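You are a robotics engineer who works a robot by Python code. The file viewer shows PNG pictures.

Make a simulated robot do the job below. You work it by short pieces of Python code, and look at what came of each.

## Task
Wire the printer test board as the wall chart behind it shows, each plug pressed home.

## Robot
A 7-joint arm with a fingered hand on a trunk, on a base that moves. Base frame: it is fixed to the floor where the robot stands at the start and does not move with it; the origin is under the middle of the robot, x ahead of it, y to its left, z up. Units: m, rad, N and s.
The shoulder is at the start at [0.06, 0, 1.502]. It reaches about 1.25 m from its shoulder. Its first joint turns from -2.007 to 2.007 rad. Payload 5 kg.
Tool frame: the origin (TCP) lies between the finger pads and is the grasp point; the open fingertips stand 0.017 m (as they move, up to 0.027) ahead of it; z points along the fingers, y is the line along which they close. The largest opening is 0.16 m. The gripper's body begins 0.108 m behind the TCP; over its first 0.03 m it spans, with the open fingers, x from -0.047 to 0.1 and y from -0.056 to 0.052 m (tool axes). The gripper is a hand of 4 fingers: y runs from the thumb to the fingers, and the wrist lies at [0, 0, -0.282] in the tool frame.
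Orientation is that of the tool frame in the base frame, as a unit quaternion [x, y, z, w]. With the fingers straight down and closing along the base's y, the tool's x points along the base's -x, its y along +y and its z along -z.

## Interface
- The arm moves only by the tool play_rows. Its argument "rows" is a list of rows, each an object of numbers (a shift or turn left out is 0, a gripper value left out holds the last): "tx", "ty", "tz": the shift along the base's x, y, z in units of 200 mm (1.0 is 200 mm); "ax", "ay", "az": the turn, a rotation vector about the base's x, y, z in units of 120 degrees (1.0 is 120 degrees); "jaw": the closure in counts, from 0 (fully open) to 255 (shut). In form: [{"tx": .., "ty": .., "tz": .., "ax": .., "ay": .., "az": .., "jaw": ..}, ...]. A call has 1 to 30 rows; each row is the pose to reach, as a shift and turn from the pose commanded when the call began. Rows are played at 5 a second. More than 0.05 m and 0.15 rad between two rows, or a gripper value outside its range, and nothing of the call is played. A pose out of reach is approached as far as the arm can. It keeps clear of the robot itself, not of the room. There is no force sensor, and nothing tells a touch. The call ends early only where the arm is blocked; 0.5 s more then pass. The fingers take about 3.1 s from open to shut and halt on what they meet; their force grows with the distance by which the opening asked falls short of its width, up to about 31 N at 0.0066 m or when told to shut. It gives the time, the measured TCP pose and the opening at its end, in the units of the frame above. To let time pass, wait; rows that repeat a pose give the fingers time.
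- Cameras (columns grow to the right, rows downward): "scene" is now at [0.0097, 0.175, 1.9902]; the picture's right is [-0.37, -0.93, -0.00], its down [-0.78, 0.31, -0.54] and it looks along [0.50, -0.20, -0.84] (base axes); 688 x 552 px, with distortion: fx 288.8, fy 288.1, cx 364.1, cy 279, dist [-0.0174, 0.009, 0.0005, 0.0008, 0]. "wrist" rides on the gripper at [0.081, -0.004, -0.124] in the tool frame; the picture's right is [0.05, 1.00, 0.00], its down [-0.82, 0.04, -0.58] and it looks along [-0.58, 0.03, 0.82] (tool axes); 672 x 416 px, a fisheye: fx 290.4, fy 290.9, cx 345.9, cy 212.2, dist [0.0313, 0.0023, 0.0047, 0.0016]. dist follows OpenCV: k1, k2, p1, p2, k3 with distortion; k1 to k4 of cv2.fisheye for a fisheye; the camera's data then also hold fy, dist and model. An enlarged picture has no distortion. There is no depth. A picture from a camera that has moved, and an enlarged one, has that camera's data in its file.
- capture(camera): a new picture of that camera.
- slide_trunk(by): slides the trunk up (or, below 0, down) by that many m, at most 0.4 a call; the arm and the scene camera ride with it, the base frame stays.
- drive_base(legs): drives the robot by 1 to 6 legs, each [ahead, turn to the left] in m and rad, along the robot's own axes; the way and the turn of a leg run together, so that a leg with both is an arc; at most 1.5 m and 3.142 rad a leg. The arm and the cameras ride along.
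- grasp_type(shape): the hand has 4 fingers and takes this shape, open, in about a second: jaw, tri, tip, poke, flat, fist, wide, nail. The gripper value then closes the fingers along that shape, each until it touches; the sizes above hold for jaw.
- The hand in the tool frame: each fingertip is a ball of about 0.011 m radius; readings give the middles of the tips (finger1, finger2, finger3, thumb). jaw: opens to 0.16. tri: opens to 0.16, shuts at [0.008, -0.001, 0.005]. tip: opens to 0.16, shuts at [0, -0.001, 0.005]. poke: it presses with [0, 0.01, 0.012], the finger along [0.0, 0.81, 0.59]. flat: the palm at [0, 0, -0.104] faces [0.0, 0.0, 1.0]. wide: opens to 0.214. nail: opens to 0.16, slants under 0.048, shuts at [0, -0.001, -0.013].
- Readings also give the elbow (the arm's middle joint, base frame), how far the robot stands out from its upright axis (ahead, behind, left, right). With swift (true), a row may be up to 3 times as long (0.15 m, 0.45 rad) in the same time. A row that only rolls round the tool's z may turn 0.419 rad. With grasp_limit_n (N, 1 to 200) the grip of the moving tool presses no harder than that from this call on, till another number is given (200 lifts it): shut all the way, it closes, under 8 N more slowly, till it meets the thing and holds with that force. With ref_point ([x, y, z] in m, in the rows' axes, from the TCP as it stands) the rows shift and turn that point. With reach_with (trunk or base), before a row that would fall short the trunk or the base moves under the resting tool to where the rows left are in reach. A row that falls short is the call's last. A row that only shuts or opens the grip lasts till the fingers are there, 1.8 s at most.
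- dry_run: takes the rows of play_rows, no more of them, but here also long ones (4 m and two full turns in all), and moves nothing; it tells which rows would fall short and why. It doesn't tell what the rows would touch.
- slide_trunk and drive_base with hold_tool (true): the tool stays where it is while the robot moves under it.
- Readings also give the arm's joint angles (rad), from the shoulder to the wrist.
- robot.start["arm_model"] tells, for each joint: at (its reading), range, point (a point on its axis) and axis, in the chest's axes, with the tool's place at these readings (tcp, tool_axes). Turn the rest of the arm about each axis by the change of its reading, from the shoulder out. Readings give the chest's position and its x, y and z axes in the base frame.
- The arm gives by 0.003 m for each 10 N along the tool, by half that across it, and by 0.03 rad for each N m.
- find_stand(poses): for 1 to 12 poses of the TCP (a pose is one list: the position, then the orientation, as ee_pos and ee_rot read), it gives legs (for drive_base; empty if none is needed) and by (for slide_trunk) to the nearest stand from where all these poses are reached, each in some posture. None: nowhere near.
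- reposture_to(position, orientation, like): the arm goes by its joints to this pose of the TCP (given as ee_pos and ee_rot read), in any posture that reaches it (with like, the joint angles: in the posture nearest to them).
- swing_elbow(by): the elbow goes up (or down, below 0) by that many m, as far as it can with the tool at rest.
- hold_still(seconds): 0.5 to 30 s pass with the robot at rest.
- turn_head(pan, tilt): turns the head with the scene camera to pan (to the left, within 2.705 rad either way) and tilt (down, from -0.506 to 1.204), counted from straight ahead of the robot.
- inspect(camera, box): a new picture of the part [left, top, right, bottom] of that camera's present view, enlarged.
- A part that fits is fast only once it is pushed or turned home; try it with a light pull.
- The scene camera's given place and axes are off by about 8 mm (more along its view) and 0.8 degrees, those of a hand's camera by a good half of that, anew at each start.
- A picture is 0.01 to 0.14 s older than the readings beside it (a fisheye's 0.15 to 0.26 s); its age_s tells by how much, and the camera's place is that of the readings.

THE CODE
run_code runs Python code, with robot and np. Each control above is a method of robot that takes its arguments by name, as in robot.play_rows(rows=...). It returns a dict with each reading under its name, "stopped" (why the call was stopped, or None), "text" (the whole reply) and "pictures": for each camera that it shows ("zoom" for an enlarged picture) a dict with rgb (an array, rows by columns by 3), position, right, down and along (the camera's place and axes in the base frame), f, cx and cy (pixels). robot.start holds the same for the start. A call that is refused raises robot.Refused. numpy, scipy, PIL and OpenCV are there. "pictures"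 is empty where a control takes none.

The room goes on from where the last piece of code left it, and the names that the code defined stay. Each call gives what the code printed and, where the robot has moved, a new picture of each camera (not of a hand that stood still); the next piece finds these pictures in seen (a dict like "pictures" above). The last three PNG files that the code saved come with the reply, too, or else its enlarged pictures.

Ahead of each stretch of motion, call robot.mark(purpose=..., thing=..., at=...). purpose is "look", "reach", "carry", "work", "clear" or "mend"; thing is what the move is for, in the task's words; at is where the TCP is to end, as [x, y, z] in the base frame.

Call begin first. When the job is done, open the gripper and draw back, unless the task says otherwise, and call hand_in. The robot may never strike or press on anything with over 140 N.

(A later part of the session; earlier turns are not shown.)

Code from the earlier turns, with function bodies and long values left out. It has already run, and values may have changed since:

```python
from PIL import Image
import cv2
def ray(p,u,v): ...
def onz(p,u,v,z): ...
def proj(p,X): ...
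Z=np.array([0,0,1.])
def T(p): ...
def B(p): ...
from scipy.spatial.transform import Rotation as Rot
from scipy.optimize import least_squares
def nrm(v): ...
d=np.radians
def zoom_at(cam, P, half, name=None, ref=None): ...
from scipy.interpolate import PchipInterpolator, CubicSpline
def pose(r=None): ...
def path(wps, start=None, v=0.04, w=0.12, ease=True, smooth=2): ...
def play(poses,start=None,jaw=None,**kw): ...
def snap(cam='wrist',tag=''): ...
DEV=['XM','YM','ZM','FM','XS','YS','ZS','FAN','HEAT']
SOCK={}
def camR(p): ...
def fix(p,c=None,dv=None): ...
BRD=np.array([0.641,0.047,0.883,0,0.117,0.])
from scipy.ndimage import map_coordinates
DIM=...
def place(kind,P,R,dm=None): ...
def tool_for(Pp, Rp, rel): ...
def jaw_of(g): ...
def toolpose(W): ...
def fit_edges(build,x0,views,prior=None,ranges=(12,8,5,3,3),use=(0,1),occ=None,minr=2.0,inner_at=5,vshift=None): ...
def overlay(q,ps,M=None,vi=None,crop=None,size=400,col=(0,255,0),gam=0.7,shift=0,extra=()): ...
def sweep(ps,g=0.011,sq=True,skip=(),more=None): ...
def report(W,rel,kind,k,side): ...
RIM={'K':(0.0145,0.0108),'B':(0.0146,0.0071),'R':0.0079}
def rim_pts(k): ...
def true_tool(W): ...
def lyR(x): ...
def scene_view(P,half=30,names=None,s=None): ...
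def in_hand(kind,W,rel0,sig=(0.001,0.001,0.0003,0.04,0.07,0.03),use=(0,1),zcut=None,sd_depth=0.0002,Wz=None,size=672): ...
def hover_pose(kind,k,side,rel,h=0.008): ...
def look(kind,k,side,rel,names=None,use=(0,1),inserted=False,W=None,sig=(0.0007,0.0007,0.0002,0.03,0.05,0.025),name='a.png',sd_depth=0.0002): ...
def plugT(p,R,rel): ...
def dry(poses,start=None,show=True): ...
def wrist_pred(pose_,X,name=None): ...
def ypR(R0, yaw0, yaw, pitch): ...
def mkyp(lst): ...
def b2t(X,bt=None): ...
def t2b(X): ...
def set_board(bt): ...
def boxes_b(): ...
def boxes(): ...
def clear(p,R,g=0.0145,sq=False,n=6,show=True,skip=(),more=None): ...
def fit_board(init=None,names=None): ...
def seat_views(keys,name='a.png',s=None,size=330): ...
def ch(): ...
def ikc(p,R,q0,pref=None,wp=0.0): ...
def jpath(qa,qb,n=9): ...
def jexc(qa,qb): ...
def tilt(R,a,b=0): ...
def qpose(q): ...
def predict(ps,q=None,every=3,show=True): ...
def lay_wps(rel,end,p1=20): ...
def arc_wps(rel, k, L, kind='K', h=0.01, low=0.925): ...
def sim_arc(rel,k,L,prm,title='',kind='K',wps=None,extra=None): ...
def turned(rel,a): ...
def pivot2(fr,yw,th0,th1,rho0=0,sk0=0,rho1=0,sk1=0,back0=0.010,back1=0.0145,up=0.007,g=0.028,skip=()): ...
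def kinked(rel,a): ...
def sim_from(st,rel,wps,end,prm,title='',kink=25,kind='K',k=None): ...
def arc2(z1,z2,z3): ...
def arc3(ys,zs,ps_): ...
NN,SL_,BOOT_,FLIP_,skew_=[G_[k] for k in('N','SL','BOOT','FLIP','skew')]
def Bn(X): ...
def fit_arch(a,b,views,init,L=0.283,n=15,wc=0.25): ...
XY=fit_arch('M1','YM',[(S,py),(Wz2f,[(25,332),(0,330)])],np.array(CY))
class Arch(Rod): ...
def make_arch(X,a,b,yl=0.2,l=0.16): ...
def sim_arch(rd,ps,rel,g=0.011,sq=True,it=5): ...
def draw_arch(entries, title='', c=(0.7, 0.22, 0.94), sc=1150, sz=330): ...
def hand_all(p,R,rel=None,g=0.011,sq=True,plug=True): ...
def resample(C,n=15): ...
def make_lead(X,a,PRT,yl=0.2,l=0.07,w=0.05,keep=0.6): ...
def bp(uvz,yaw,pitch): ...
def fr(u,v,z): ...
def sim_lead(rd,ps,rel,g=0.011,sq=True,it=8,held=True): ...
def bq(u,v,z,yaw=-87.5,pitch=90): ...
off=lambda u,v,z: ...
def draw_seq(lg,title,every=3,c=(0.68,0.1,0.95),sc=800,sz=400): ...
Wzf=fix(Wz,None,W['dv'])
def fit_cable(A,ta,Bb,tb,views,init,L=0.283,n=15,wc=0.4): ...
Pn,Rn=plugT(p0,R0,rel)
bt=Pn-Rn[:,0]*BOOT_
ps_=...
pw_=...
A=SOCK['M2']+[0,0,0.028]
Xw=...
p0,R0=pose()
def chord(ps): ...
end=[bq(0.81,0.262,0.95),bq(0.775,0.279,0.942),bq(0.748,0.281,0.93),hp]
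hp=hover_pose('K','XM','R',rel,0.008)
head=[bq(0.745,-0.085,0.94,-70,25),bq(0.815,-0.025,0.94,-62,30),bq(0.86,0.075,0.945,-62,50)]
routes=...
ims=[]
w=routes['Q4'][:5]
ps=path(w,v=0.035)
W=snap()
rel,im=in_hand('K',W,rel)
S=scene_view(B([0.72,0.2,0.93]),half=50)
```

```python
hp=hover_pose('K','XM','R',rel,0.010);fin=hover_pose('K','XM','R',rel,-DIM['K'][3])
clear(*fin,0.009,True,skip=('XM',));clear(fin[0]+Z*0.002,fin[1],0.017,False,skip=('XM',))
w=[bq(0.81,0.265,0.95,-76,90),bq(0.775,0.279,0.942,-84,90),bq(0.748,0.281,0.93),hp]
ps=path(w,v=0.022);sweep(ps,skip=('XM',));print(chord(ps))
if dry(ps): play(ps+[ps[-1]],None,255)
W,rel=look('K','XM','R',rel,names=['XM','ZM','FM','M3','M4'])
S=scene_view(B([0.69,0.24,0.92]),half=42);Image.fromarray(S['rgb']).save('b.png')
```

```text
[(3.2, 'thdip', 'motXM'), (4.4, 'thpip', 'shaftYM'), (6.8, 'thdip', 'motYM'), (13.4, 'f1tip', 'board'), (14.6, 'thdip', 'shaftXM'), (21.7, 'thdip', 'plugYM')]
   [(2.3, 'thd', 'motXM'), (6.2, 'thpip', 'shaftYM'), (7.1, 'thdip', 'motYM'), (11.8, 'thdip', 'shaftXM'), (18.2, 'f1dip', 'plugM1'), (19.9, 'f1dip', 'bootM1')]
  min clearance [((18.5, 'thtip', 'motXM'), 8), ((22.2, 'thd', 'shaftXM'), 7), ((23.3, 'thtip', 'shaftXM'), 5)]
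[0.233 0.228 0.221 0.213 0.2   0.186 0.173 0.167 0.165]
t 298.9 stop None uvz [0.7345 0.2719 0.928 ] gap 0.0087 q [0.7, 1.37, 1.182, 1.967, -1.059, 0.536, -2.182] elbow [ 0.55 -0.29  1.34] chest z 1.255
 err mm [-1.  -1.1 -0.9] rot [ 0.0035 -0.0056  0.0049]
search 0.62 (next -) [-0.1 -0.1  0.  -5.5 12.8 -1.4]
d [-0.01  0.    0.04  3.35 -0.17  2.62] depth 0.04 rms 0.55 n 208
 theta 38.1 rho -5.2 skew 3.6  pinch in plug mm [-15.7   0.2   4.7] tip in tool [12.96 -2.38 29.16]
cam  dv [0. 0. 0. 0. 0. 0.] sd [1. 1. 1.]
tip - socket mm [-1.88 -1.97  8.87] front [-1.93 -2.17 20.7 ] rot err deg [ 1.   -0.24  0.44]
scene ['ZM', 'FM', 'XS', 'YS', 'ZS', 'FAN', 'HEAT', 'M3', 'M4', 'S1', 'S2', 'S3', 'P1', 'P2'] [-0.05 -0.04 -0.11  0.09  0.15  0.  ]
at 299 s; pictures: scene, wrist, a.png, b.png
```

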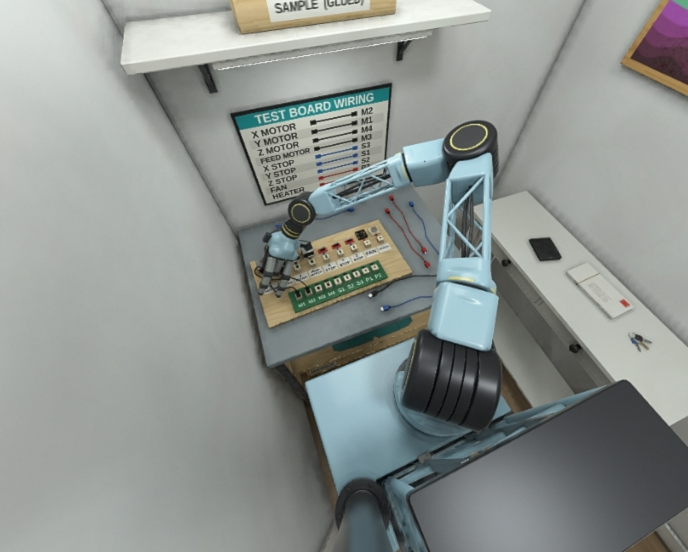

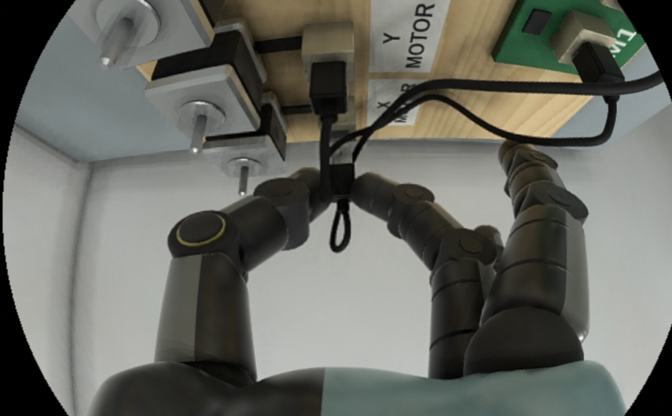

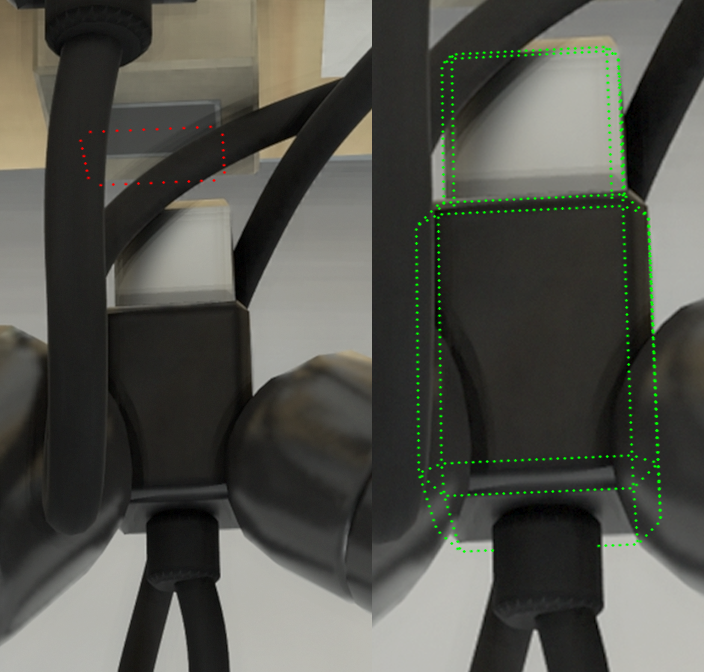

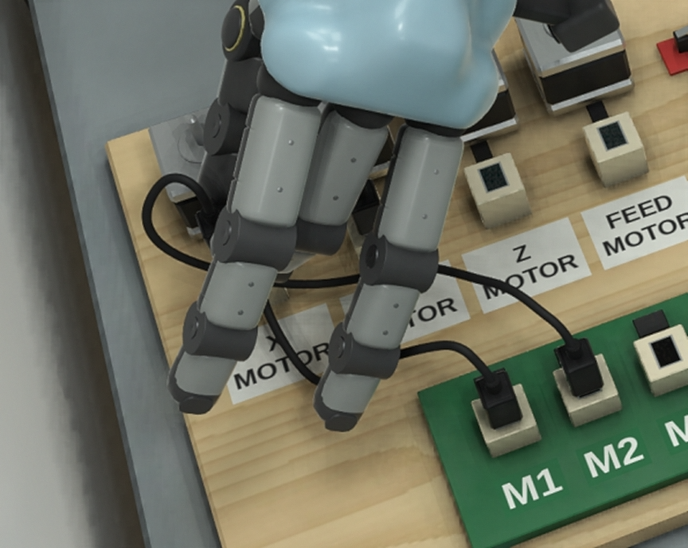

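```python
W=snap();Wz=zoom_at('wrist',B(SOCK['XM'])+Z*0.012,56,None,W)
im=cv2.resize((255*(Wz['rgb']/255.)**0.6).astype(np.uint8),(1100,1100),interpolation=cv2.INTER_CUBIC);Image.fromarray(im).save('a.png')
Wz2=zoom_at('wrist',B([0.70,0.235,0.905]),125,None,W);Image.fromarray(cv2.resize((255*(Wz2['rgb']/255.)**0.6).astype(np.uint8),(1100,1100),interpolation=cv2.INTER_CUBIC)).save('b.png')
print(T(fix(Wz)['position']),Wz['f'])
```

```text
[0.7328 0.1256 0.9768] 1652.9
at 299 s; pictures: a.png, b.png
```

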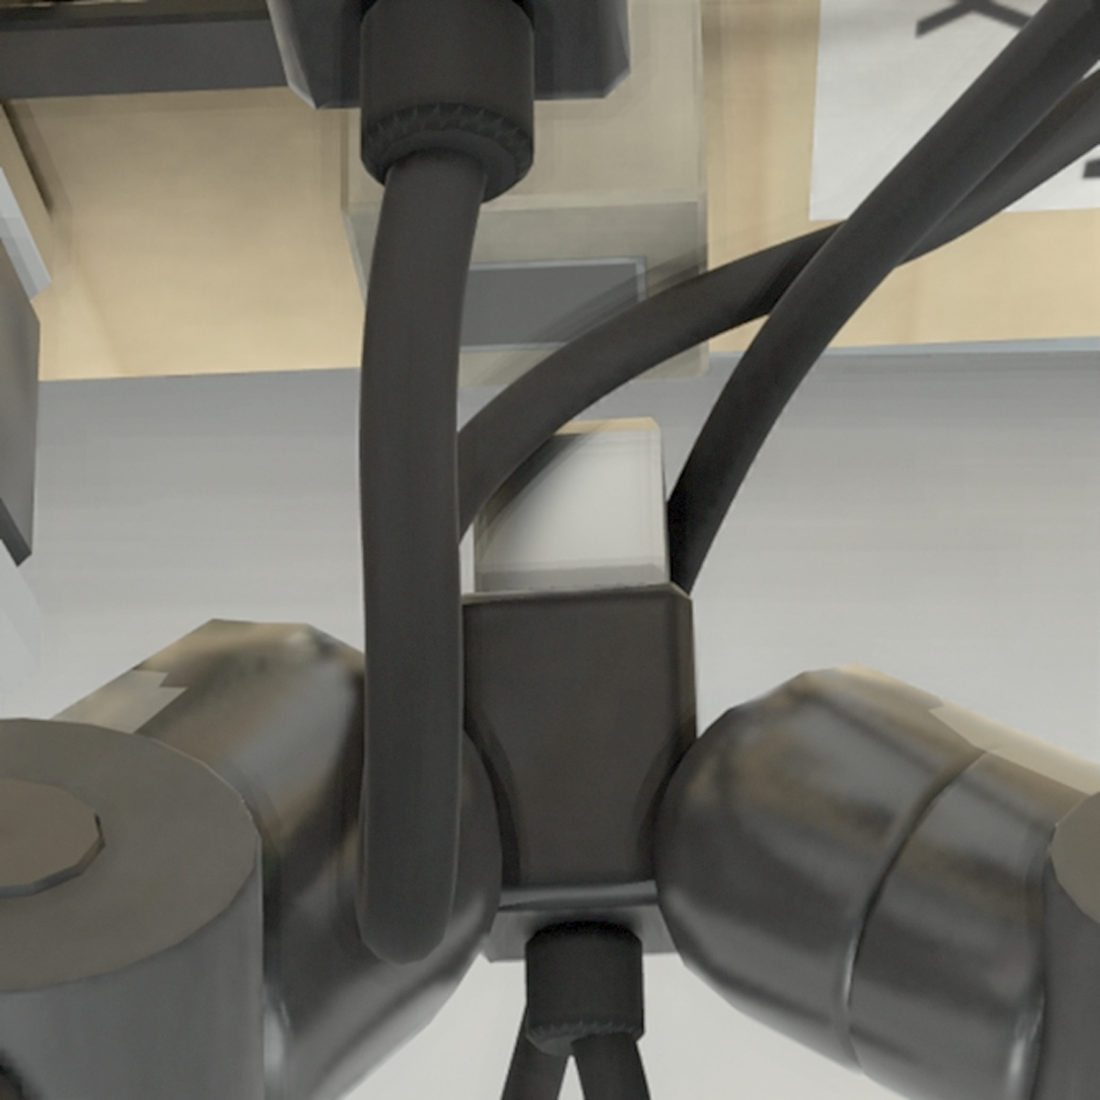

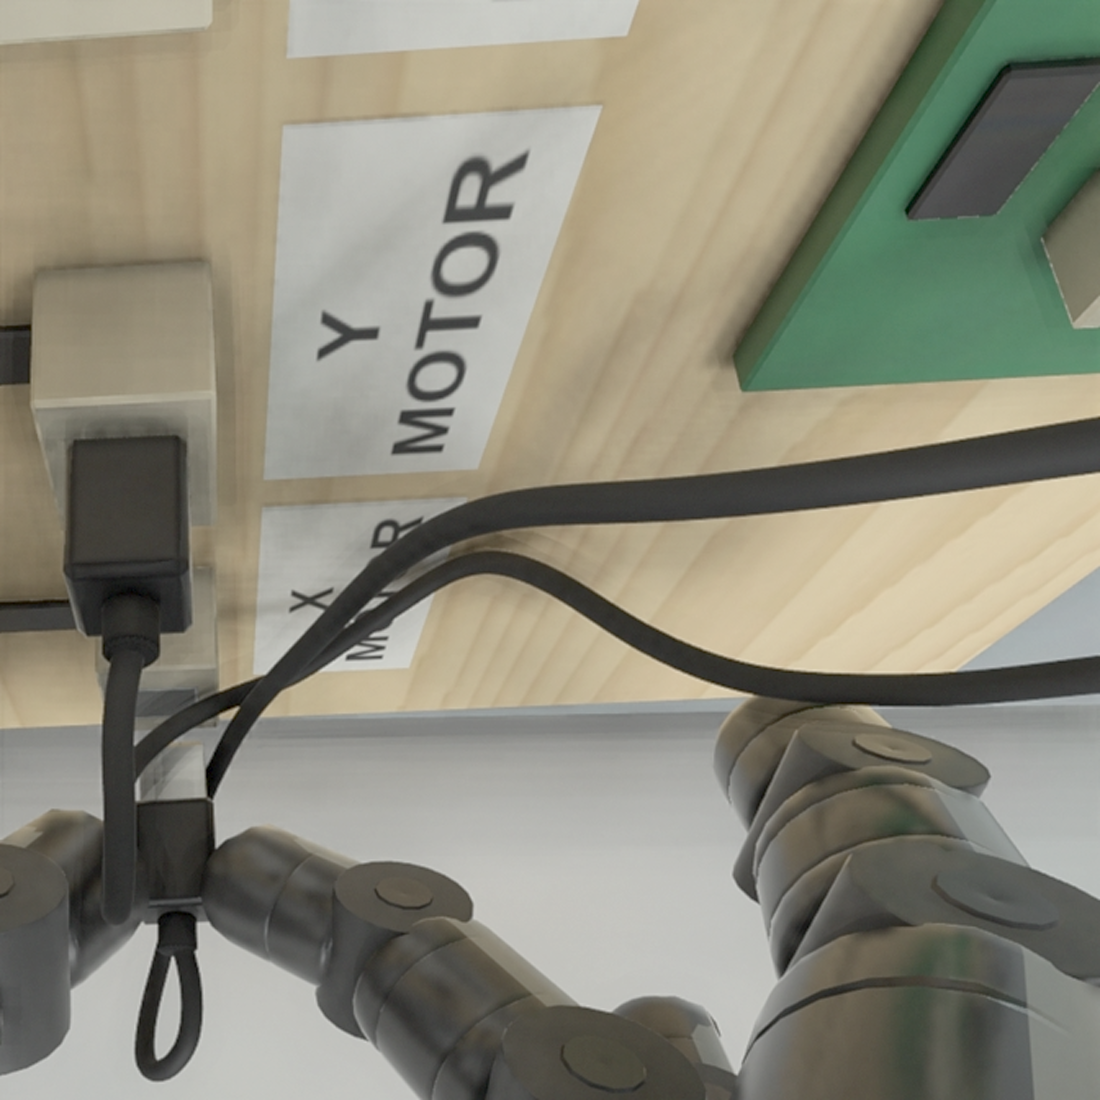

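```python
p0,R0=pose()
ps=[(p0+B(x),R0) for x in[(0.001,-0.002,-0.002),(0.001,-0.010,-0.003),(0.0,-0.019,-0.004),(-0.001,-0.023,-0.004),(-0.001,-0.023,-0.004),(0,-0.014,-0.003),(0.001,-0.004,-0.001),(0.0015,0.001,0),(0.0015,0.001,0)]]
sweep(ps,skip=('XM',))
robot.mark(purpose='mend',thing='push the Y MOTOR cable off the X MOTOR socket',at=list(ps[-1][0]))
play(ps,None,255)
W=snap();Wz=zoom_at('wrist',B(SOCK['XM'])+Z*0.012,56,None,W)
im=cv2.resize((255*(Wz['rgb']/255.)**0.6).astype(np.uint8),(1008,1008),interpolation=cv2.INTER_CUBIC);Image.fromarray(im).save('a.png')
```

```text
min clearance [((9.5, 'f1dip', 'plugM1'), 3), ((9.5, 'f1dip', 'plugM1'), 4), ((12.4, 'f1dip', 'plugM1'), 2)]
t 300.9 stop None uvz [0.7365 0.2725 0.9279] gap 0.0087 q [0.696, 1.368, 1.18, 1.962, -1.051, 0.536, -2.187] elbow [ 0.55 -0.28  1.34] chest z 1.255
 err mm [ 0.5 -0.4 -0.1] rot [-0.0003  0.0036 -0.0017]
at 301 s; pictures: scene, wrist, a.png
```

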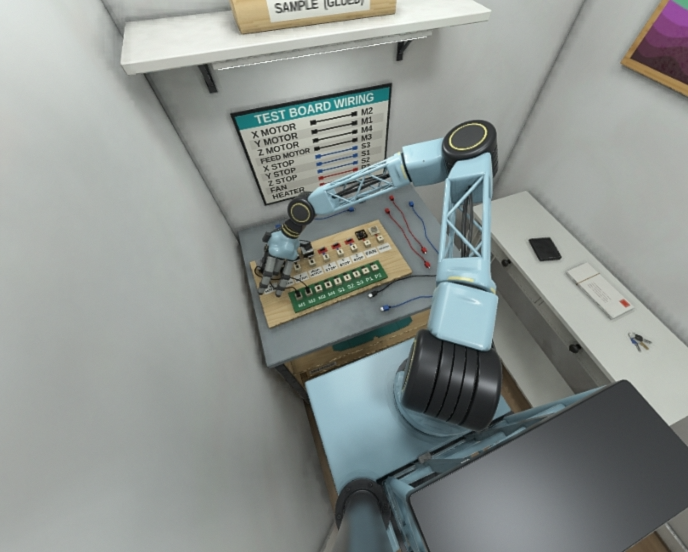

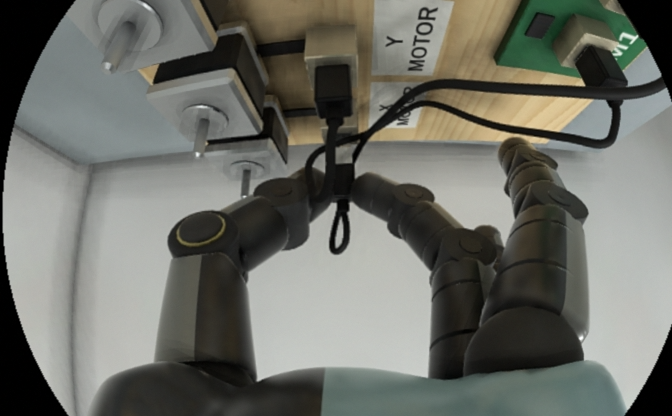

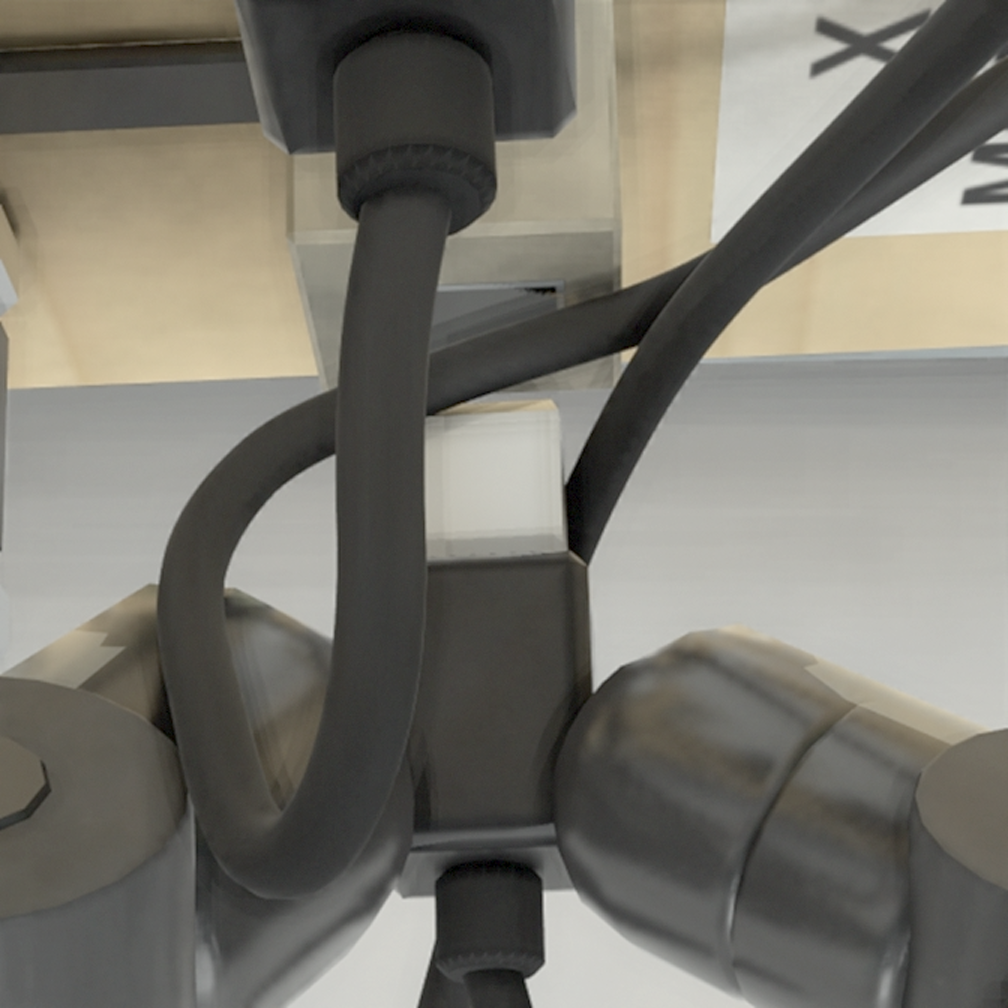

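```python
def width_curve(q,pts,dia=0.0038,sc=1.0,hw=40):
    g=cv2.GaussianBlur(q['rgb'].astype(np.float32),(0,0),0.8);pts=np.array(pts,float)/sc;cs=CubicSpline(np.arange(len(pts)),pts);out=[]
    for i in range(len(pts)):
        t=cs(i,1);t/=np.linalg.norm(t);n=np.array([t[1],-t[0]]);s=np.arange(-hw,hw+.01,0.25)
        pr=sum(np.stack([map_coordinates(g[...,c],[(pts[i]+t*k)[1]+n[1]*s,(pts[i]+t*k)[0]+n[0]*s],order=1) for c in range(3)],-1) for k in(-2,0,2))/3
        gr=np.linalg.norm(pr[4:]-pr[:-4],axis=1);s2=s[2:-2];a=np.argmax(gr*(s2<-7));b=np.argmax(gr*(s2>7));w=s2[b]-s2[a];c=pts[i]+n*(s2[a]+s2[b])/2
        o,dr=ray(q,*c);dr=dr/(dr@q['along']);X=o+dr*dia*q['f']/w;out.append(np.r_[T(X),w])
    return np.array(out)
print(RIM,DIM)
q=fix(Wz)
print(np.round(width_curve(q,[(403,230),(392,330),(380,450),(378,560)],sc=1.5),4))
print(np.round(width_curve(q,[(193,580),(215,495),(260,450),(305,424),(470,370),(540,345),(610,320),(660,298)],sc=1.5,hw=28),4))
print(np.round(width_curve(q,[(600,490),(640,410),(690,335),(790,205),(880,100)],sc=1.5,hw=28),4))
print(np.round(width_curve(q,[(490,985),(494,995),(497,1003)],sc=1.5,hw=24),4),plugT(*toolpose(W),rel)[0])
S=scene_view(B([0.70,0.26,0.90]),half=22);Image.fromarray(S['rgb']).save('b.png')
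```

```text
{'K': (0.0145, 0.0108), 'B': (0.0146, 0.0071), 'R': 0.0079} {'K': array([0.0199, 0.0148, 0.0142, 0.0118, 0.0117, 0.0081, 0.0016, 0.0007]), 'B': array([0.0199, 0.0148, 0.0142, 0.009 , 0.0117, 0.0045, 0.0015, 0.0005]), 'R': array([0.0199, 0.0148, 0.0142, 0.009 , 0.005 , 0.005 , 0.0015, 0.0005])}
[[ 0.739   0.2101  0.9249 66.25  ]
 [ 0.7405  0.2227  0.9217 58.25  ]
 [ 0.7407  0.2213  0.9282 60.    ]
 [ 0.7408  0.2233  0.9323 59.5   ]]
[[ 0.7529  0.2526  0.9195 45.75  ]
 [ 0.7532  0.2685  0.9068 40.25  ]
 [ 0.7501  0.2661  0.9051 40.75  ]
 [ 0.7474  0.264   0.9046 41.25  ]
 [ 0.7376  0.2737  0.8951 38.25  ]
 [ 0.7329  0.2724  0.8942 38.5   ]
 [ 0.7284  0.2675  0.8956 39.75  ]
 [ 0.7197  0.3498  0.8442 25.    ]]
[[ 0.7292  0.2852  0.898  36.    ]
 [ 0.7266  0.2764  0.8966 37.75  ]
 [ 0.724   0.265   0.8976 40.5   ]
 [ 0.7175  0.2597  0.8924 41.5   ]
 [ 0.7116  0.2581  0.8867 41.5   ]]
[[ 0.7369  0.2857  0.9339 38.    ]
 [ 0.7368  0.2666  0.9399 43.25  ]
 [ 0.7363  0.3355  0.9217 29.    ]] [0.7374 0.2794 0.9088]
scene ['ZM', 'FM', 'XS', 'YS', 'ZS', 'FAN', 'HEAT', 'M3', 'M4', 'S1', 'S2', 'S3', 'P1', 'P2'] [-0.05 -0.04 -0.09  0.09  0.18  0.06]
at 301 s; pictures: b.png
```

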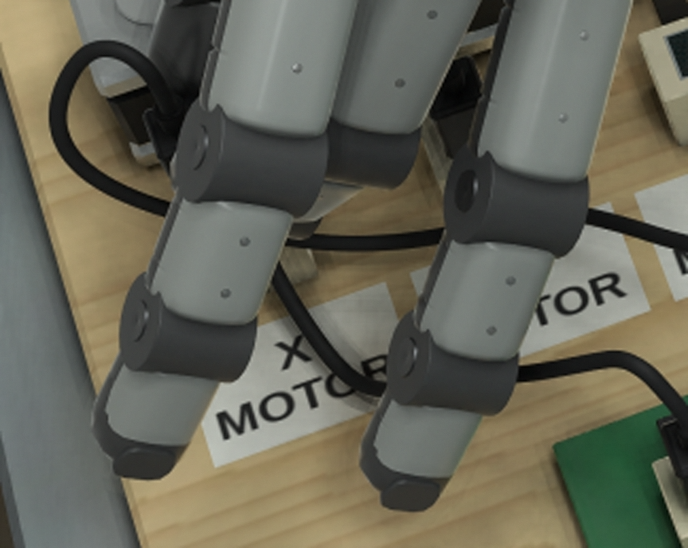

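```python
CUBE=[0.011,0.011]
def cube_edges(k,q,hs=None):
    hs=CUBE if hs is None else hs;yb=BRD[3];ub=np.array([np.cos(yb),np.sin(yb),0]);vb=np.cross(Z,ub);c=SOCK[k];cam=T(q['position']);zb=(0.8666 if k in DEV else 0.8716)-c[2];E=[]
    for a,b,ha,hb in((ub,vb,hs[0],hs[1]),(vb,ub,hs[1],hs[0])):
        for s in(1,-1):
            E.append((c+a*s*ha-b*hb,c+a*s*ha+b*hb))
            if (cam-c)@a*s>ha+0.004:
                for t in(1,-1): E.append((c+a*s*ha+b*t*hb,c+a*s*ha+b*t*hb+Z*zb))
    return E
def locate2(W,names,rims=(),dv0=None,pr=(0.002,0.003),ranges=(28,16,8,5,4),name=None,dark=75,fit_size=False):
    q0=fix(W);zs={k:zoom_at('wrist',B(SOCK[k])-Z*0.004,44,None,W) for k in names};x=np.r_[np.zeros(6) if dv0 is None else dv0,CUBE]
    ims={k:cv2.GaussianBlur(z['rgb'].astype(np.float32),(0,0),1.2) for k,z in zs.items()}
    def pts(k,hs):
        P=[];D=[]
        for a,b in cube_edges(k,q0,hs):
            for t in np.linspace(0.12,0.88,10): P.append(a*(1-t)+b*t);D.append(nrm(b-a))
        return Bn(P),Bn(D)
    for rg in ranges:
        M=[]
        for k in names:
            q=fix(zs[k],None,x[:6]);P,D=pts(k,x[6:]);nP=len(P)
            if k in rims: a,b=rim_pts(k);P=np.r_[P,a];D=np.r_[D,np.cross(Z,b)]
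            c=proj(q,P);e=proj(q,P+D*0.001)-c;e/=np.linalg.norm(e,axis=1)[:,None];n=np.c_[e[:,1],-e[:,0]];s=np.arange(-rg-2,rg+2.01,0.5);pr_=0
            for sh in(-6,-3,0,3,6):
                pp=c[:,None]+e[:,None]*sh+n[:,None]*s[None,:,None];pr_=pr_+np.stack([map_coordinates(ims[k][...,ch],[pp[...,1],pp[...,0]],order=1,mode='nearest') for ch in range(3)],-1)/5
            g=np.linalg.norm(pr_[:,4:]-pr_[:,:-4],axis=-1);s2=s[2:-2];lum=pr_.mean(-1);lo=np.minimum(lum[:,4:],lum[:,:-4]);isr=np.arange(len(P))>=nP
            from scipy.ndimage import minimum_filter1d
            dk=(minimum_filter1d(lum,13,axis=1)[:,2:-2]<dark)&~isr[:,None];gw=np.sqrt(g)*np.exp(-0.5*(s2/rg)**2)*~dk;gw[:,1:-1]*=(g[:,1:-1]>=g[:,:-2])&(g[:,1:-1]>=g[:,2:]);gw[:,[0,-1]]=0
            j=gw.argmax(1);ar=np.arange(len(j));ok=(gw[ar,j]>1.2)&(c.min(1)>10)&(c.max(1)<660)&~(isr&(lum.max(1)<dark));M.append((k,ok,(c+n*s2[j][:,None]),n))
        def f(x):
            r=[]
            for k,ok,tg,n in M:
                P,D=pts(k,x[6:]);P=np.r_[P,rim_pts(k)[0]] if k in rims else P;r.append((((proj(fix(zs[k],None,x[:6]),P)-tg)*n).sum(1))[ok])
            r=np.concatenate(r);sc=max(1,rg/4);r=np.sign(r)*sc*np.sqrt(np.log1p((r/sc)**2))*0.6
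            return np.r_[r,x[:3]/pr[0],x[3:6]/pr[1],(x[6:]-CUBE)/(0.001 if fit_size else 1e-5)]
        s_=least_squares(f,x,x_scale=0.001);x=s_.x
    sd=np.sqrt(np.diag(np.linalg.inv(s_.jac.T@s_.jac)));W['dv']=x[:6];print('cam dv',np.round(x*1000,2),'sd',np.round(sd[:3]*1000,2),'rms %.2f'%np.sqrt(np.mean(s_.fun**2)),[int(m[1].sum()) for m in M])
    if name:
        out=[]
        for k,ok,tg,n in M:
            im=(255*(zs[k]['rgb']/255.)**0.7).astype(np.uint8);P,D=pts(k,x[6:]);P=np.r_[P,rim_pts(k)[0]]
            for i,pt in enumerate(proj(fix(zs[k],None,x[:6]),P)): cv2.circle(im,tuple((pt*16).astype(int).tolist()),22,(0,255,0) if i<len(ok) and ok[i] else (255,0,0),-1,cv2.LINE_AA,4)
            out.append(cv2.resize(im,(560,560),interpolation=cv2.INTER_AREA))
        Image.fromarray(np.hstack(out)).save(name)
    return x
x=locate2(W,['XM','YM','M1'],name='a.png',fit_size=True,dv0=np.array([0,0.002,0,0,0,0]))
report(W,rel,'K','XM','R');
```

```text
cam dv [ 0.79  0.28  0.4   3.64  1.35  6.46 10.77 10.91] sd [0.19 0.19 0.16] rms 0.47 [24, 50, 38]
tip - socket mm [-0.16 -0.99  9.21] front [-0.13 -1.13 21.04] rot err deg [0.69 0.17 0.33]
at 301 s; pictures: a.png
```

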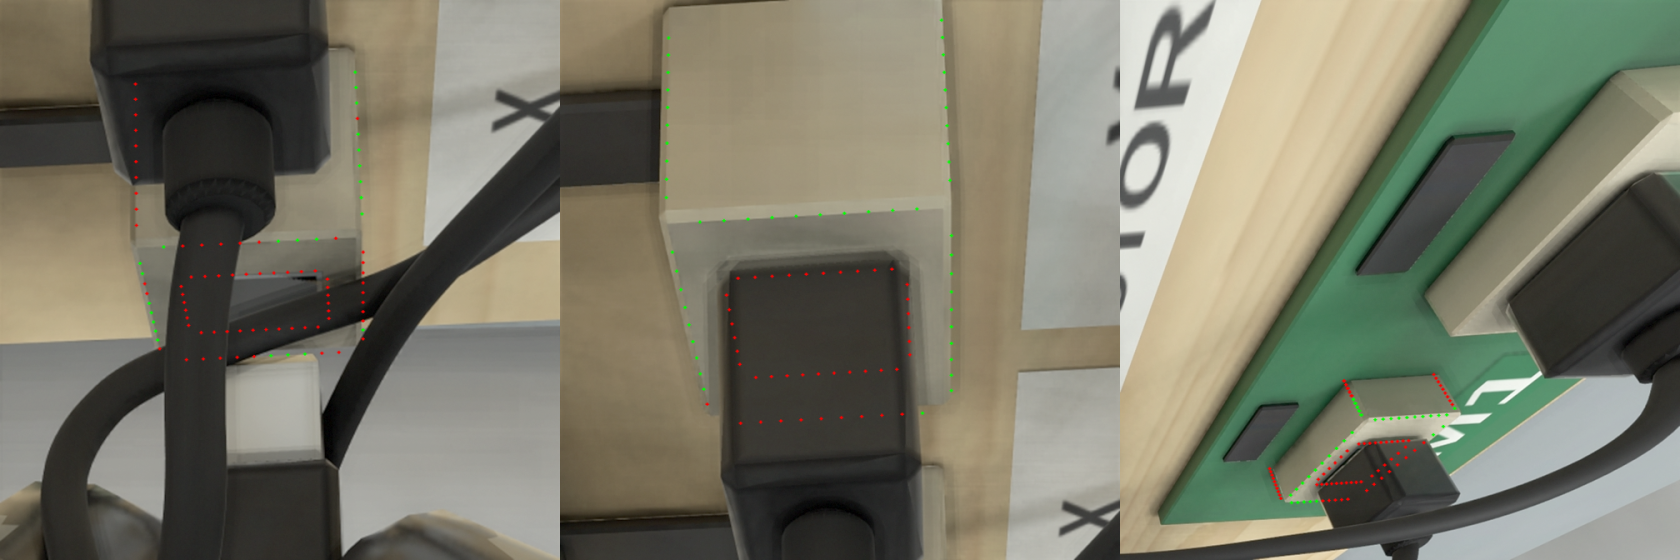

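```python
CUBE=[0.0108,0.0109]
st=true_tool(W);zt=0.8874+0.0143
w=[bq(0.7365,0.288,0.9105),bq(0.7365,0.2955,0.908),bq(0.7365,0.2955,zt+0.0014),bq(0.7365,0.288,zt+0.0012),bq(0.736,0.276,zt+0.0012,-90),bq(0.735,0.263,zt+0.0008,-93),bq(0.734,0.253,zt-0.002,-95),bq(0.733,0.248,zt-0.004,-96),bq(0.733,0.248,zt-0.004,-96),bq(0.734,0.256,zt+0.002,-94),bq(0.735,0.268,zt+0.005,-90),hover_pose('K','XM','R',rel,0.008),hover_pose('K','XM','R',rel,0.008)]
for p,R in w: print(clear(p,R,0.009,True,show=False)[:3])
print(dry(w,st))
```

```text
[(19.9, 'thtip', 'motXM'), (20.3, 'thdip', 'shaftXM'), (26.2, 'thtip', 'XM')]
[(16.6, 'thdip', 'shaftXM'), (17.6, 'thtip', 'motXM'), (23.8, 'thtip', 'XM')]
[(13.9, 'thtip', 'motXM'), (14.4, 'thdip', 'shaftXM'), (19.0, 'thtip', 'XM')]
[(14.0, 'thtip', 'motXM'), (16.4, 'thdip', 'shaftXM'), (18.7, 'thtip', 'XM')]
[(14.9, 'thtip', 'motXM'), (18.5, 'thtip', 'XM'), (18.7, 'thdip', 'motYM')]
[(13.2, 'thtip', 'plugYM'), (13.5, 'thdip', 'bootYM'), (16.6, 'thtip', 'motXM')]
[(2.6, 'thtip', 'plugYM'), (4.8, 'thtip', 'bootYM'), (11.1, 'f1dip', 'plugM1')]
[(-2.9, 'thtip', 'plugYM'), (-0.3, 'thtip', 'bootYM'), (7.0, 'f1dip', 'plugM1')]
[(-2.9, 'thtip', 'plugYM'), (-0.3, 'thtip', 'bootYM'), (7.0, 'f1dip', 'plugM1')]
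[(7.4, 'thtip', 'plugYM'), (8.2, 'thtip', 'bootYM'), (14.2, 'f1dip', 'plugM1')]
[(18.6, 'thtip', 'motXM'), (19.4, 'thdip', 'bootYM'), (20.3, 'thtip', 'plugYM')]
[(17.6, 'thtip', 'motXM'), (21.5, 'thd', 'shaftXM'), (22.9, 'thtip', 'XM')]
[(17.6, 'thtip', 'motXM'), (21.5, 'thd', 'shaftXM'), (22.9, 'thtip', 'XM')]
True
at 301 s; pictures: scene, wrist
```

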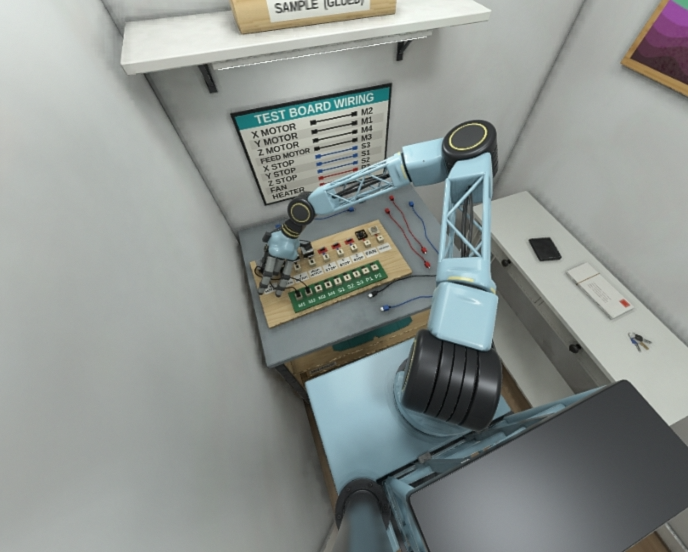

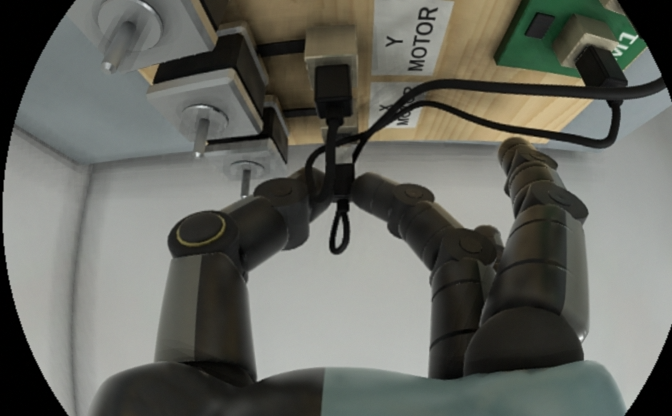

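```python
def btip(u,v,z,yaw=-87.5,pitch=90,L=0.0143):
    R=lyR([0,0,0,d(yaw),d(pitch),0]);return tool_for(B([u,v,z])-R[:,0]*L,R,rel)
z0=0.8874
w=[btip(0.7365,0.288,0.8962),btip(0.7365,0.2955,0.894),btip(0.7365,0.2955,z0+0.0016),btip(0.7365,0.289,z0+0.0014),btip(0.736,0.278,z0+0.0016,-88,86),btip(0.735,0.266,z0+0.0018,-89,80),btip(0.734,0.255,z0+0.001,-90,74),btip(0.733,0.2465,z0-0.001,-91,69),btip(0.733,0.2465,z0-0.001,-91,69),btip(0.734,0.254,z0+0.002,-90,75),btip(0.735,0.268,z0+0.005,-89,82),btip(0.736,0.279,z0+0.006,-88,88),hover_pose('K','XM','R',rel,0.008),hover_pose('K','XM','R',rel,0.008)]
print([clear(p,R,0.009,True,show=False)[0] for p,R in w])
if min(clear(p,R,0.009,True,show=False)[0][0] for p,R in w)>5 and dry(w,st):
    robot.mark(purpose='mend',thing='sweep the Y MOTOR cable off the X MOTOR socket',at=list(w[-1][0]))
    play(w,st,255)
    W=snap();rel,im=in_hand('K',W,rel);x=locate2(W,['XM','YM','M1'],name='b.png',dv0=x[:6]);report(W,rel,'K','XM','R')
    Wz=zoom_at('wrist',B(SOCK['XM'])+Z*0.010,56,None,W)
    Image.fromarray(cv2.resize((255*(Wz['rgb']/255.)**0.6).astype(np.uint8),(1008,1008),interpolation=cv2.INTER_CUBIC)).save('a.png')
```

```text
[(19.9, 'thtip', 'motXM'), (16.7, 'thdip', 'shaftXM'), (14.0, 'thtip', 'motXM'), (14.1, 'thtip', 'motXM'), (15.2, 'thtip', 'motXM'), (16.7, 'thtip', 'motXM'), (14.7, 'thtip', 'plugYM'), (8.1, 'thtip', 'plugYM'), (8.1, 'thtip', 'plugYM'), (13.8, 'thtip', 'plugYM'), (18.9, 'thtip', 'motXM'), (18.4, 'thtip', 'motXM'), (17.6, 'thtip', 'motXM'), (17.6, 'thtip', 'motXM')]
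t 304.2 stop None uvz [0.7351 0.2756 0.9279] gap 0.0001 q [0.681, 1.344, 1.162, 1.969, -1.052, 0.511, -2.161] elbow [ 0.56 -0.28  1.35] chest z 1.2539
 err mm [-0.3  2.6  1. ] rot [ 0.0077 -0.0076 -0.0081]
search 0.29 (next 0.28) [  1.9  -0.1  -0.2  26.1 -79.1  -1.5]
d [ 0.09 -0.03  0.07 -8.88 10.56 -0.34] depth 0.01 rms 0.42 n 59
 theta 42.0 rho -4.0 skew 3.8  pinch in plug mm [-17.6   0.1   4. ] tip in tool [16.36 -2.83 29.11]
cam dv [-1.33  0.51 -0.35  3.24  4.54  3.11 10.81 10.9 ] sd [0.24 0.19 0.12] rms 0.58 [27, 51, 26]
tip - socket mm [-0.81 -0.26  7.31] front [-0.82  0.5  19.12] rot err deg [-3.69 -0.08 -1.07]
at 309 s; pictures: scene, wrist, b.png, a.png
```

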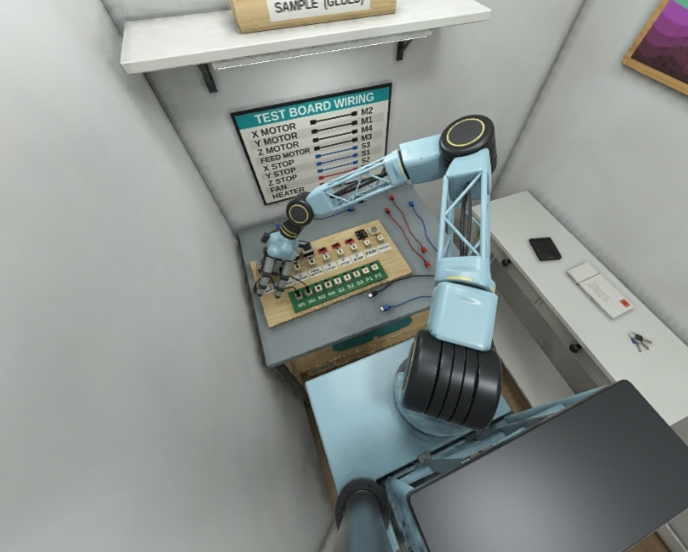

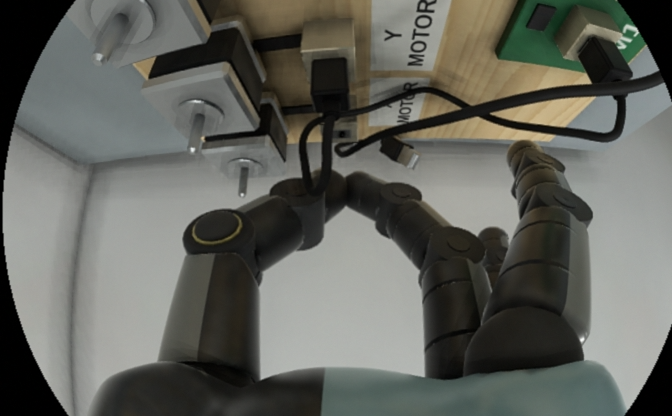

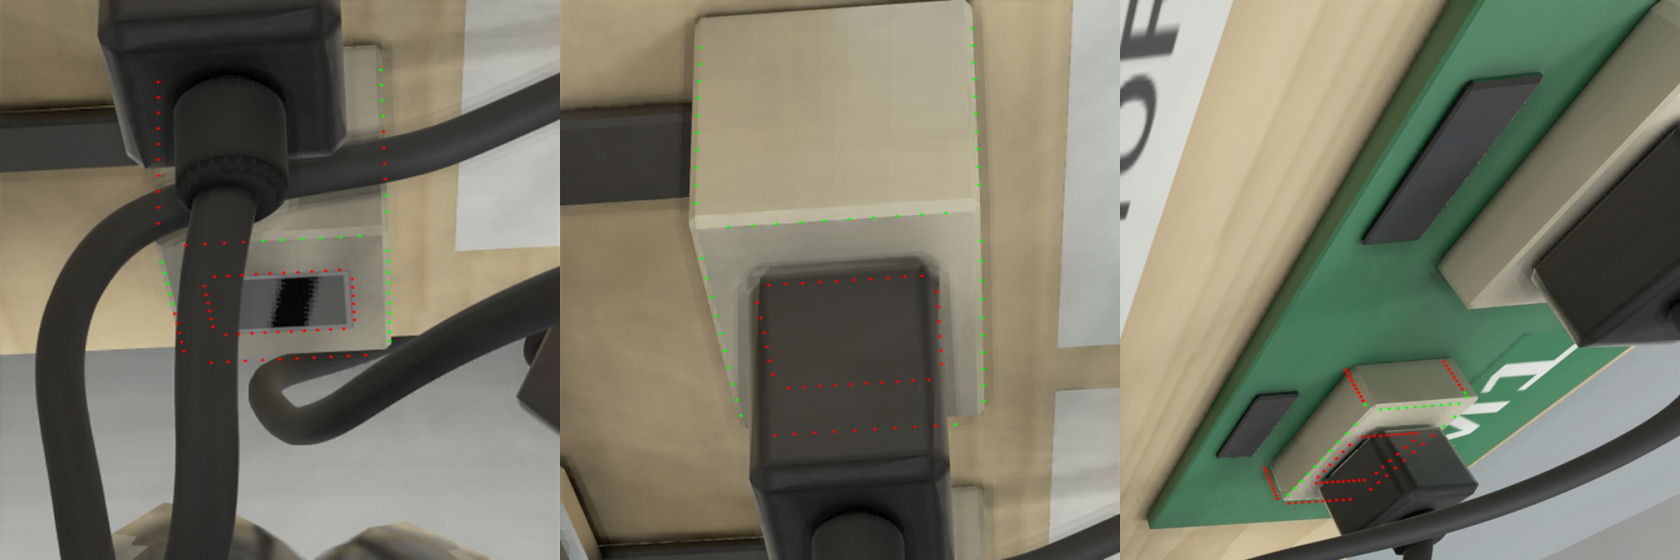

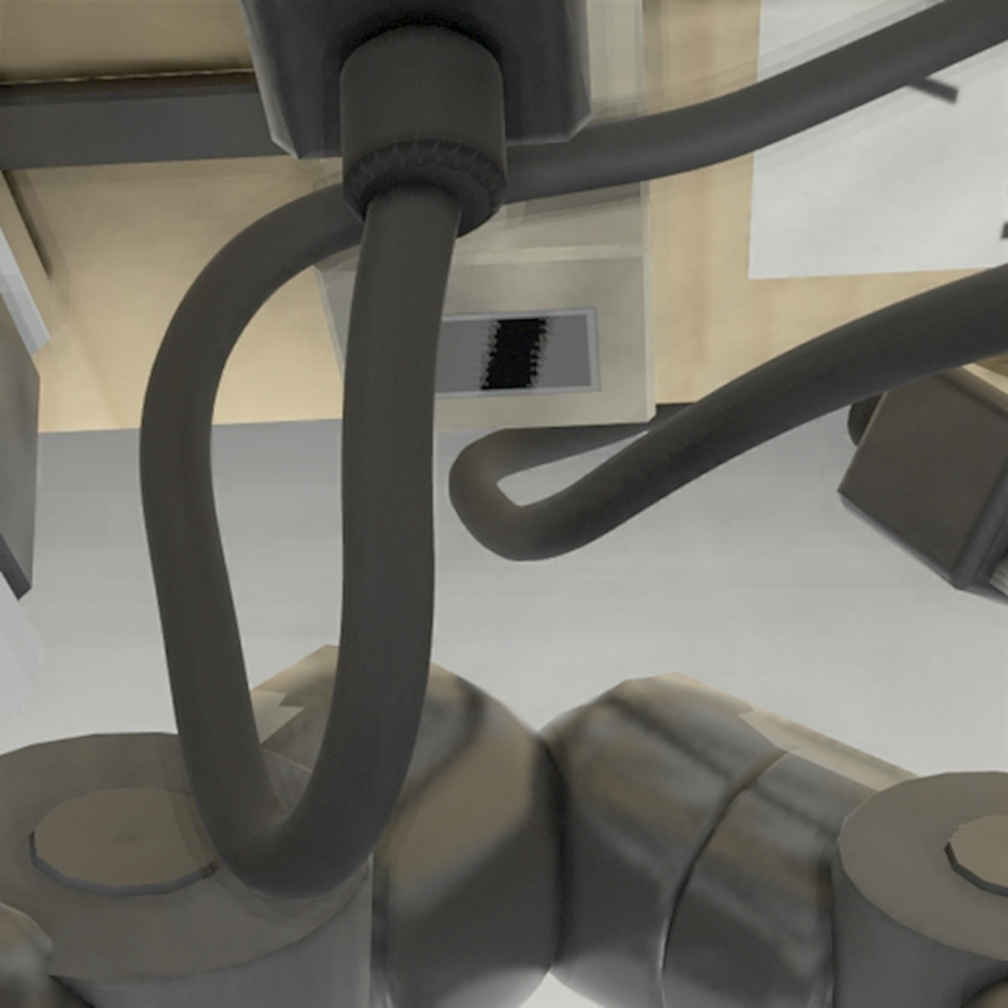

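```python
S=scene_view(B([0.69,0.29,0.89]),half=26);Image.fromarray(S['rgb']).save('a.png')
Wz=zoom_at('wrist',onz(fix(W),395,150,0.875),45,None,W);Image.fromarray((255*(Wz['rgb']/255.)**0.6).astype(np.uint8)).save('b.png')
seat_views(['M1','M2','YM'],name='c.png')
```

```text
scene ['ZM', 'FM', 'XS', 'YS', 'ZS', 'FAN', 'HEAT', 'M3', 'M4', 'S1', 'S2', 'S3', 'P1', 'P2'] [-0.03 -0.04 -0.14  0.13  0.22 -0.1 ]
at 313 s; pictures: a.png, b.png, c.png
```

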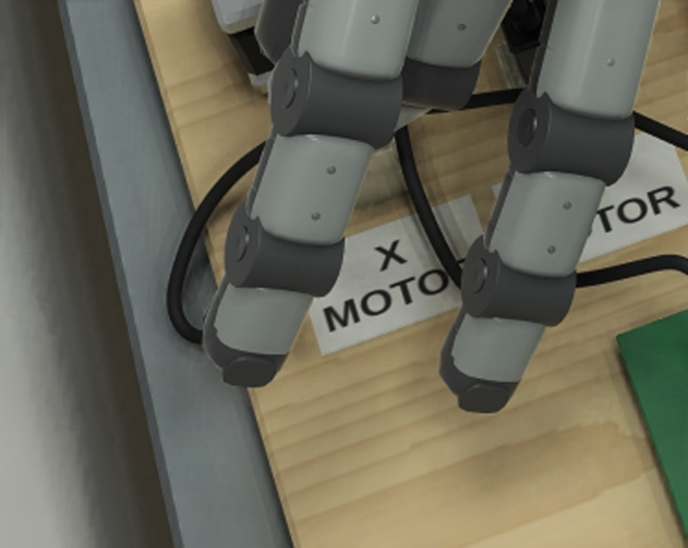

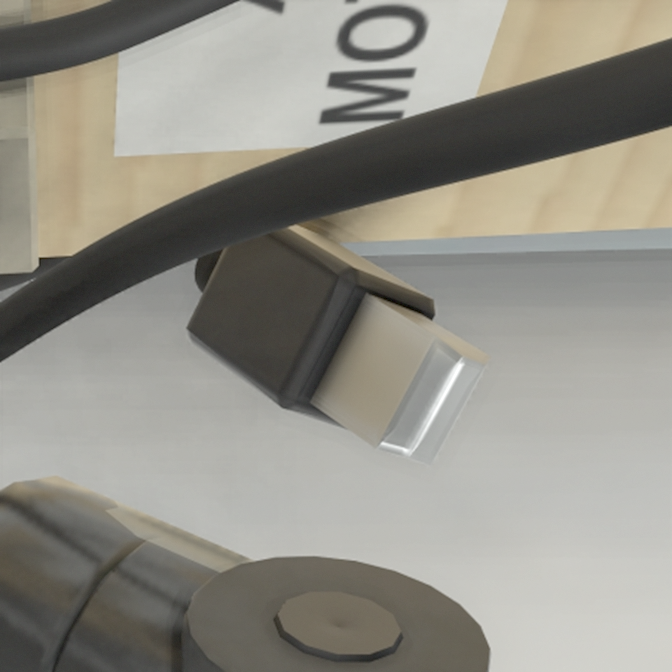

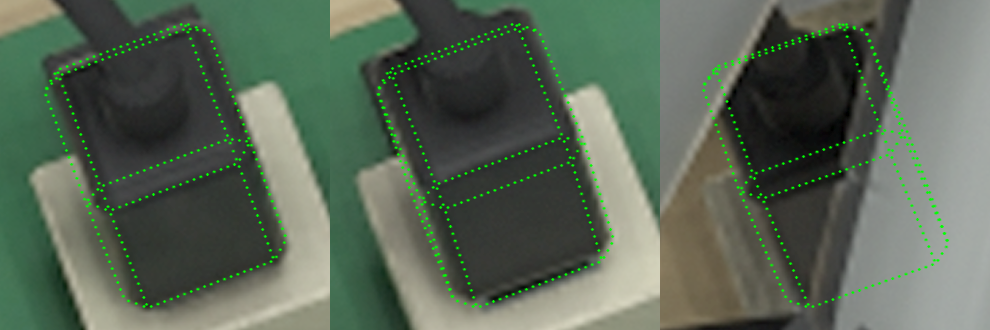

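```python
def pnp(q,P3,uv):
    K=np.array([[q['f'],0,q['cx']],[0,q['f'],q['cy']],[0,0,1.]]);ok,rv,tv=cv2.solvePnP(np.array(P3,float),np.array(uv,float),K,None,flags=cv2.SOLVEPNP_SQPNP)
    rv,tv=cv2.solvePnPRefineLM(np.array(P3,float),np.array(uv,float),K,None,rv,tv);Rc=camR(q);return q['position']+Rc@tv.ravel(),Rc@cv2.Rodrigues(rv)[0]
def fit_free(kind,views,PR0,occ=None,ranges=(10,7,5,4,3),pr=(0.004,0.3)):
    bld=lambda x:(PR0[0]+x[:3],Rot.from_rotvec(x[3:]).as_matrix()@PR0[1])
    x,sd,M,rms=fit_edges(lambda x:place(kind,*bld(x)),np.zeros(6),views,prior=lambda x:np.r_[x[:3]/pr[0],x[3:]/pr[1]],ranges=ranges,occ=occ);PR=bld(x)
    print('front',np.round(T(PR[0]),4),'axis',np.round(T(PR[1][:,0]),2),'y',np.round(T(PR[1][:,1]),2),'z',np.round(T(PR[1][:,2]),2),'sd',np.round(sd[:3]*1000,2),'rms %.2f'%rms,'low %.4f'%min(p[:,2].min() for p in place(kind,*PR)[:2]));return PR
q=fix(Wz,None,W['dv'])
PRd=pnp(q,[(0,.00585,.00405),(0,-.00585,.00405),(.0118,.00585,.00405),(.0118,-.00585,.00405),(.0125,.0055,-.004),(-.0183,-.0058,.0071),(-.0016,-.0058,.0071),(-.0016,.0058,.0071),(-.0005,.007,-.006)],[(365,293),(313,400),(435,330),(380,445),(488,355),(188,328),(278,403),(342,278),(433,310)])
print(T(PRd[0]),T(PRd[1][:,0]))
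PRd=fit_free('K',[q],PRd)
Image.fromarray(np.hstack([overlay(q,place('K',*PRd),size=500),overlay(S,place('K',*PRd),size=500,crop=150)])).save('a.png')
```

```text
[0.691  0.3156 0.8838] [-0.4417 -0.5682  0.6943]
front [0.6925 0.3089 0.8872] axis [-0.42 -0.54  0.73] y [-0.43 -0.59 -0.69] z [ 0.8  -0.6   0.02] sd [0.02 0.26 0.14] rms 0.69 low 0.8686
at 313 s; pictures: a.png
```

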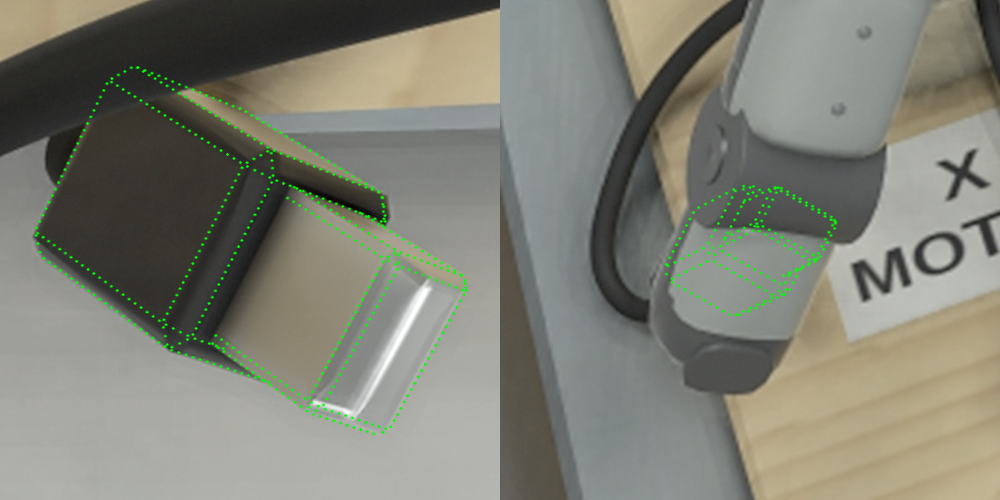

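```python
Wd0=q
p0,R0=pose();bt=-R0[:,2]
ps=path([(p0+bt*0.035+Z*0.004,R0),(p0+bt*0.075+Z*0.016,R0)],v=0.025);sweep(ps,0.03,False)
robot.mark(purpose='mend',thing='dropped X MOTOR lead plug',at=list(ps[-1][0]))
if dry(ps): play(ps,None,[jaw_of(0.004),jaw_of(0.01)]+[jaw_of(0.034)]*(len(ps)-2))
W=snap();locate2(W,['XM','YM','M1'],dv0=x[:6])
S=scene_view(B([0.685,0.26,0.89]),half=32);Image.fromarray(S['rgb']).save('a.png')
Wz=zoom_at('wrist',B([0.71,0.29,0.885]),62,None,W);Image.fromarray((255*(Wz['rgb']/255.)**0.6).astype(np.uint8)).save('b.png')
```

```text
min clearance [((17.8, 'thtip', 'shaftXM'), 0), ((30.9, 'thtip', 'shaftXM'), 1), ((43.3, 'thtip', 'bootYM'), 2)]
t 315.3 stop None uvz [0.7346 0.2283 1.0011] gap 0.034 q [0.813, 1.29, 1.288, 2.009, -0.948, 0.634, -2.234] elbow [ 0.51 -0.32  1.38] chest z 1.2539
 err mm [-0.7 -0.5 -1.4] rot [-0.0004  0.0012  0.0051]
cam dv [-0.41 -0.15 -1.11 -4.    2.04  3.63 10.8  10.9 ] sd [0.42 0.36 0.22] rms 0.52 [32, 49, 31]
scene ['FM', 'XS', 'YS', 'ZS', 'FAN', 'HEAT', 'M3', 'M4', 'S1', 'S2', 'S3', 'P1', 'P2'] [-0.01 -0.04 -0.16  0.15  0.2   0.06]
at 315 s; pictures: scene, wrist, a.png, b.png
```

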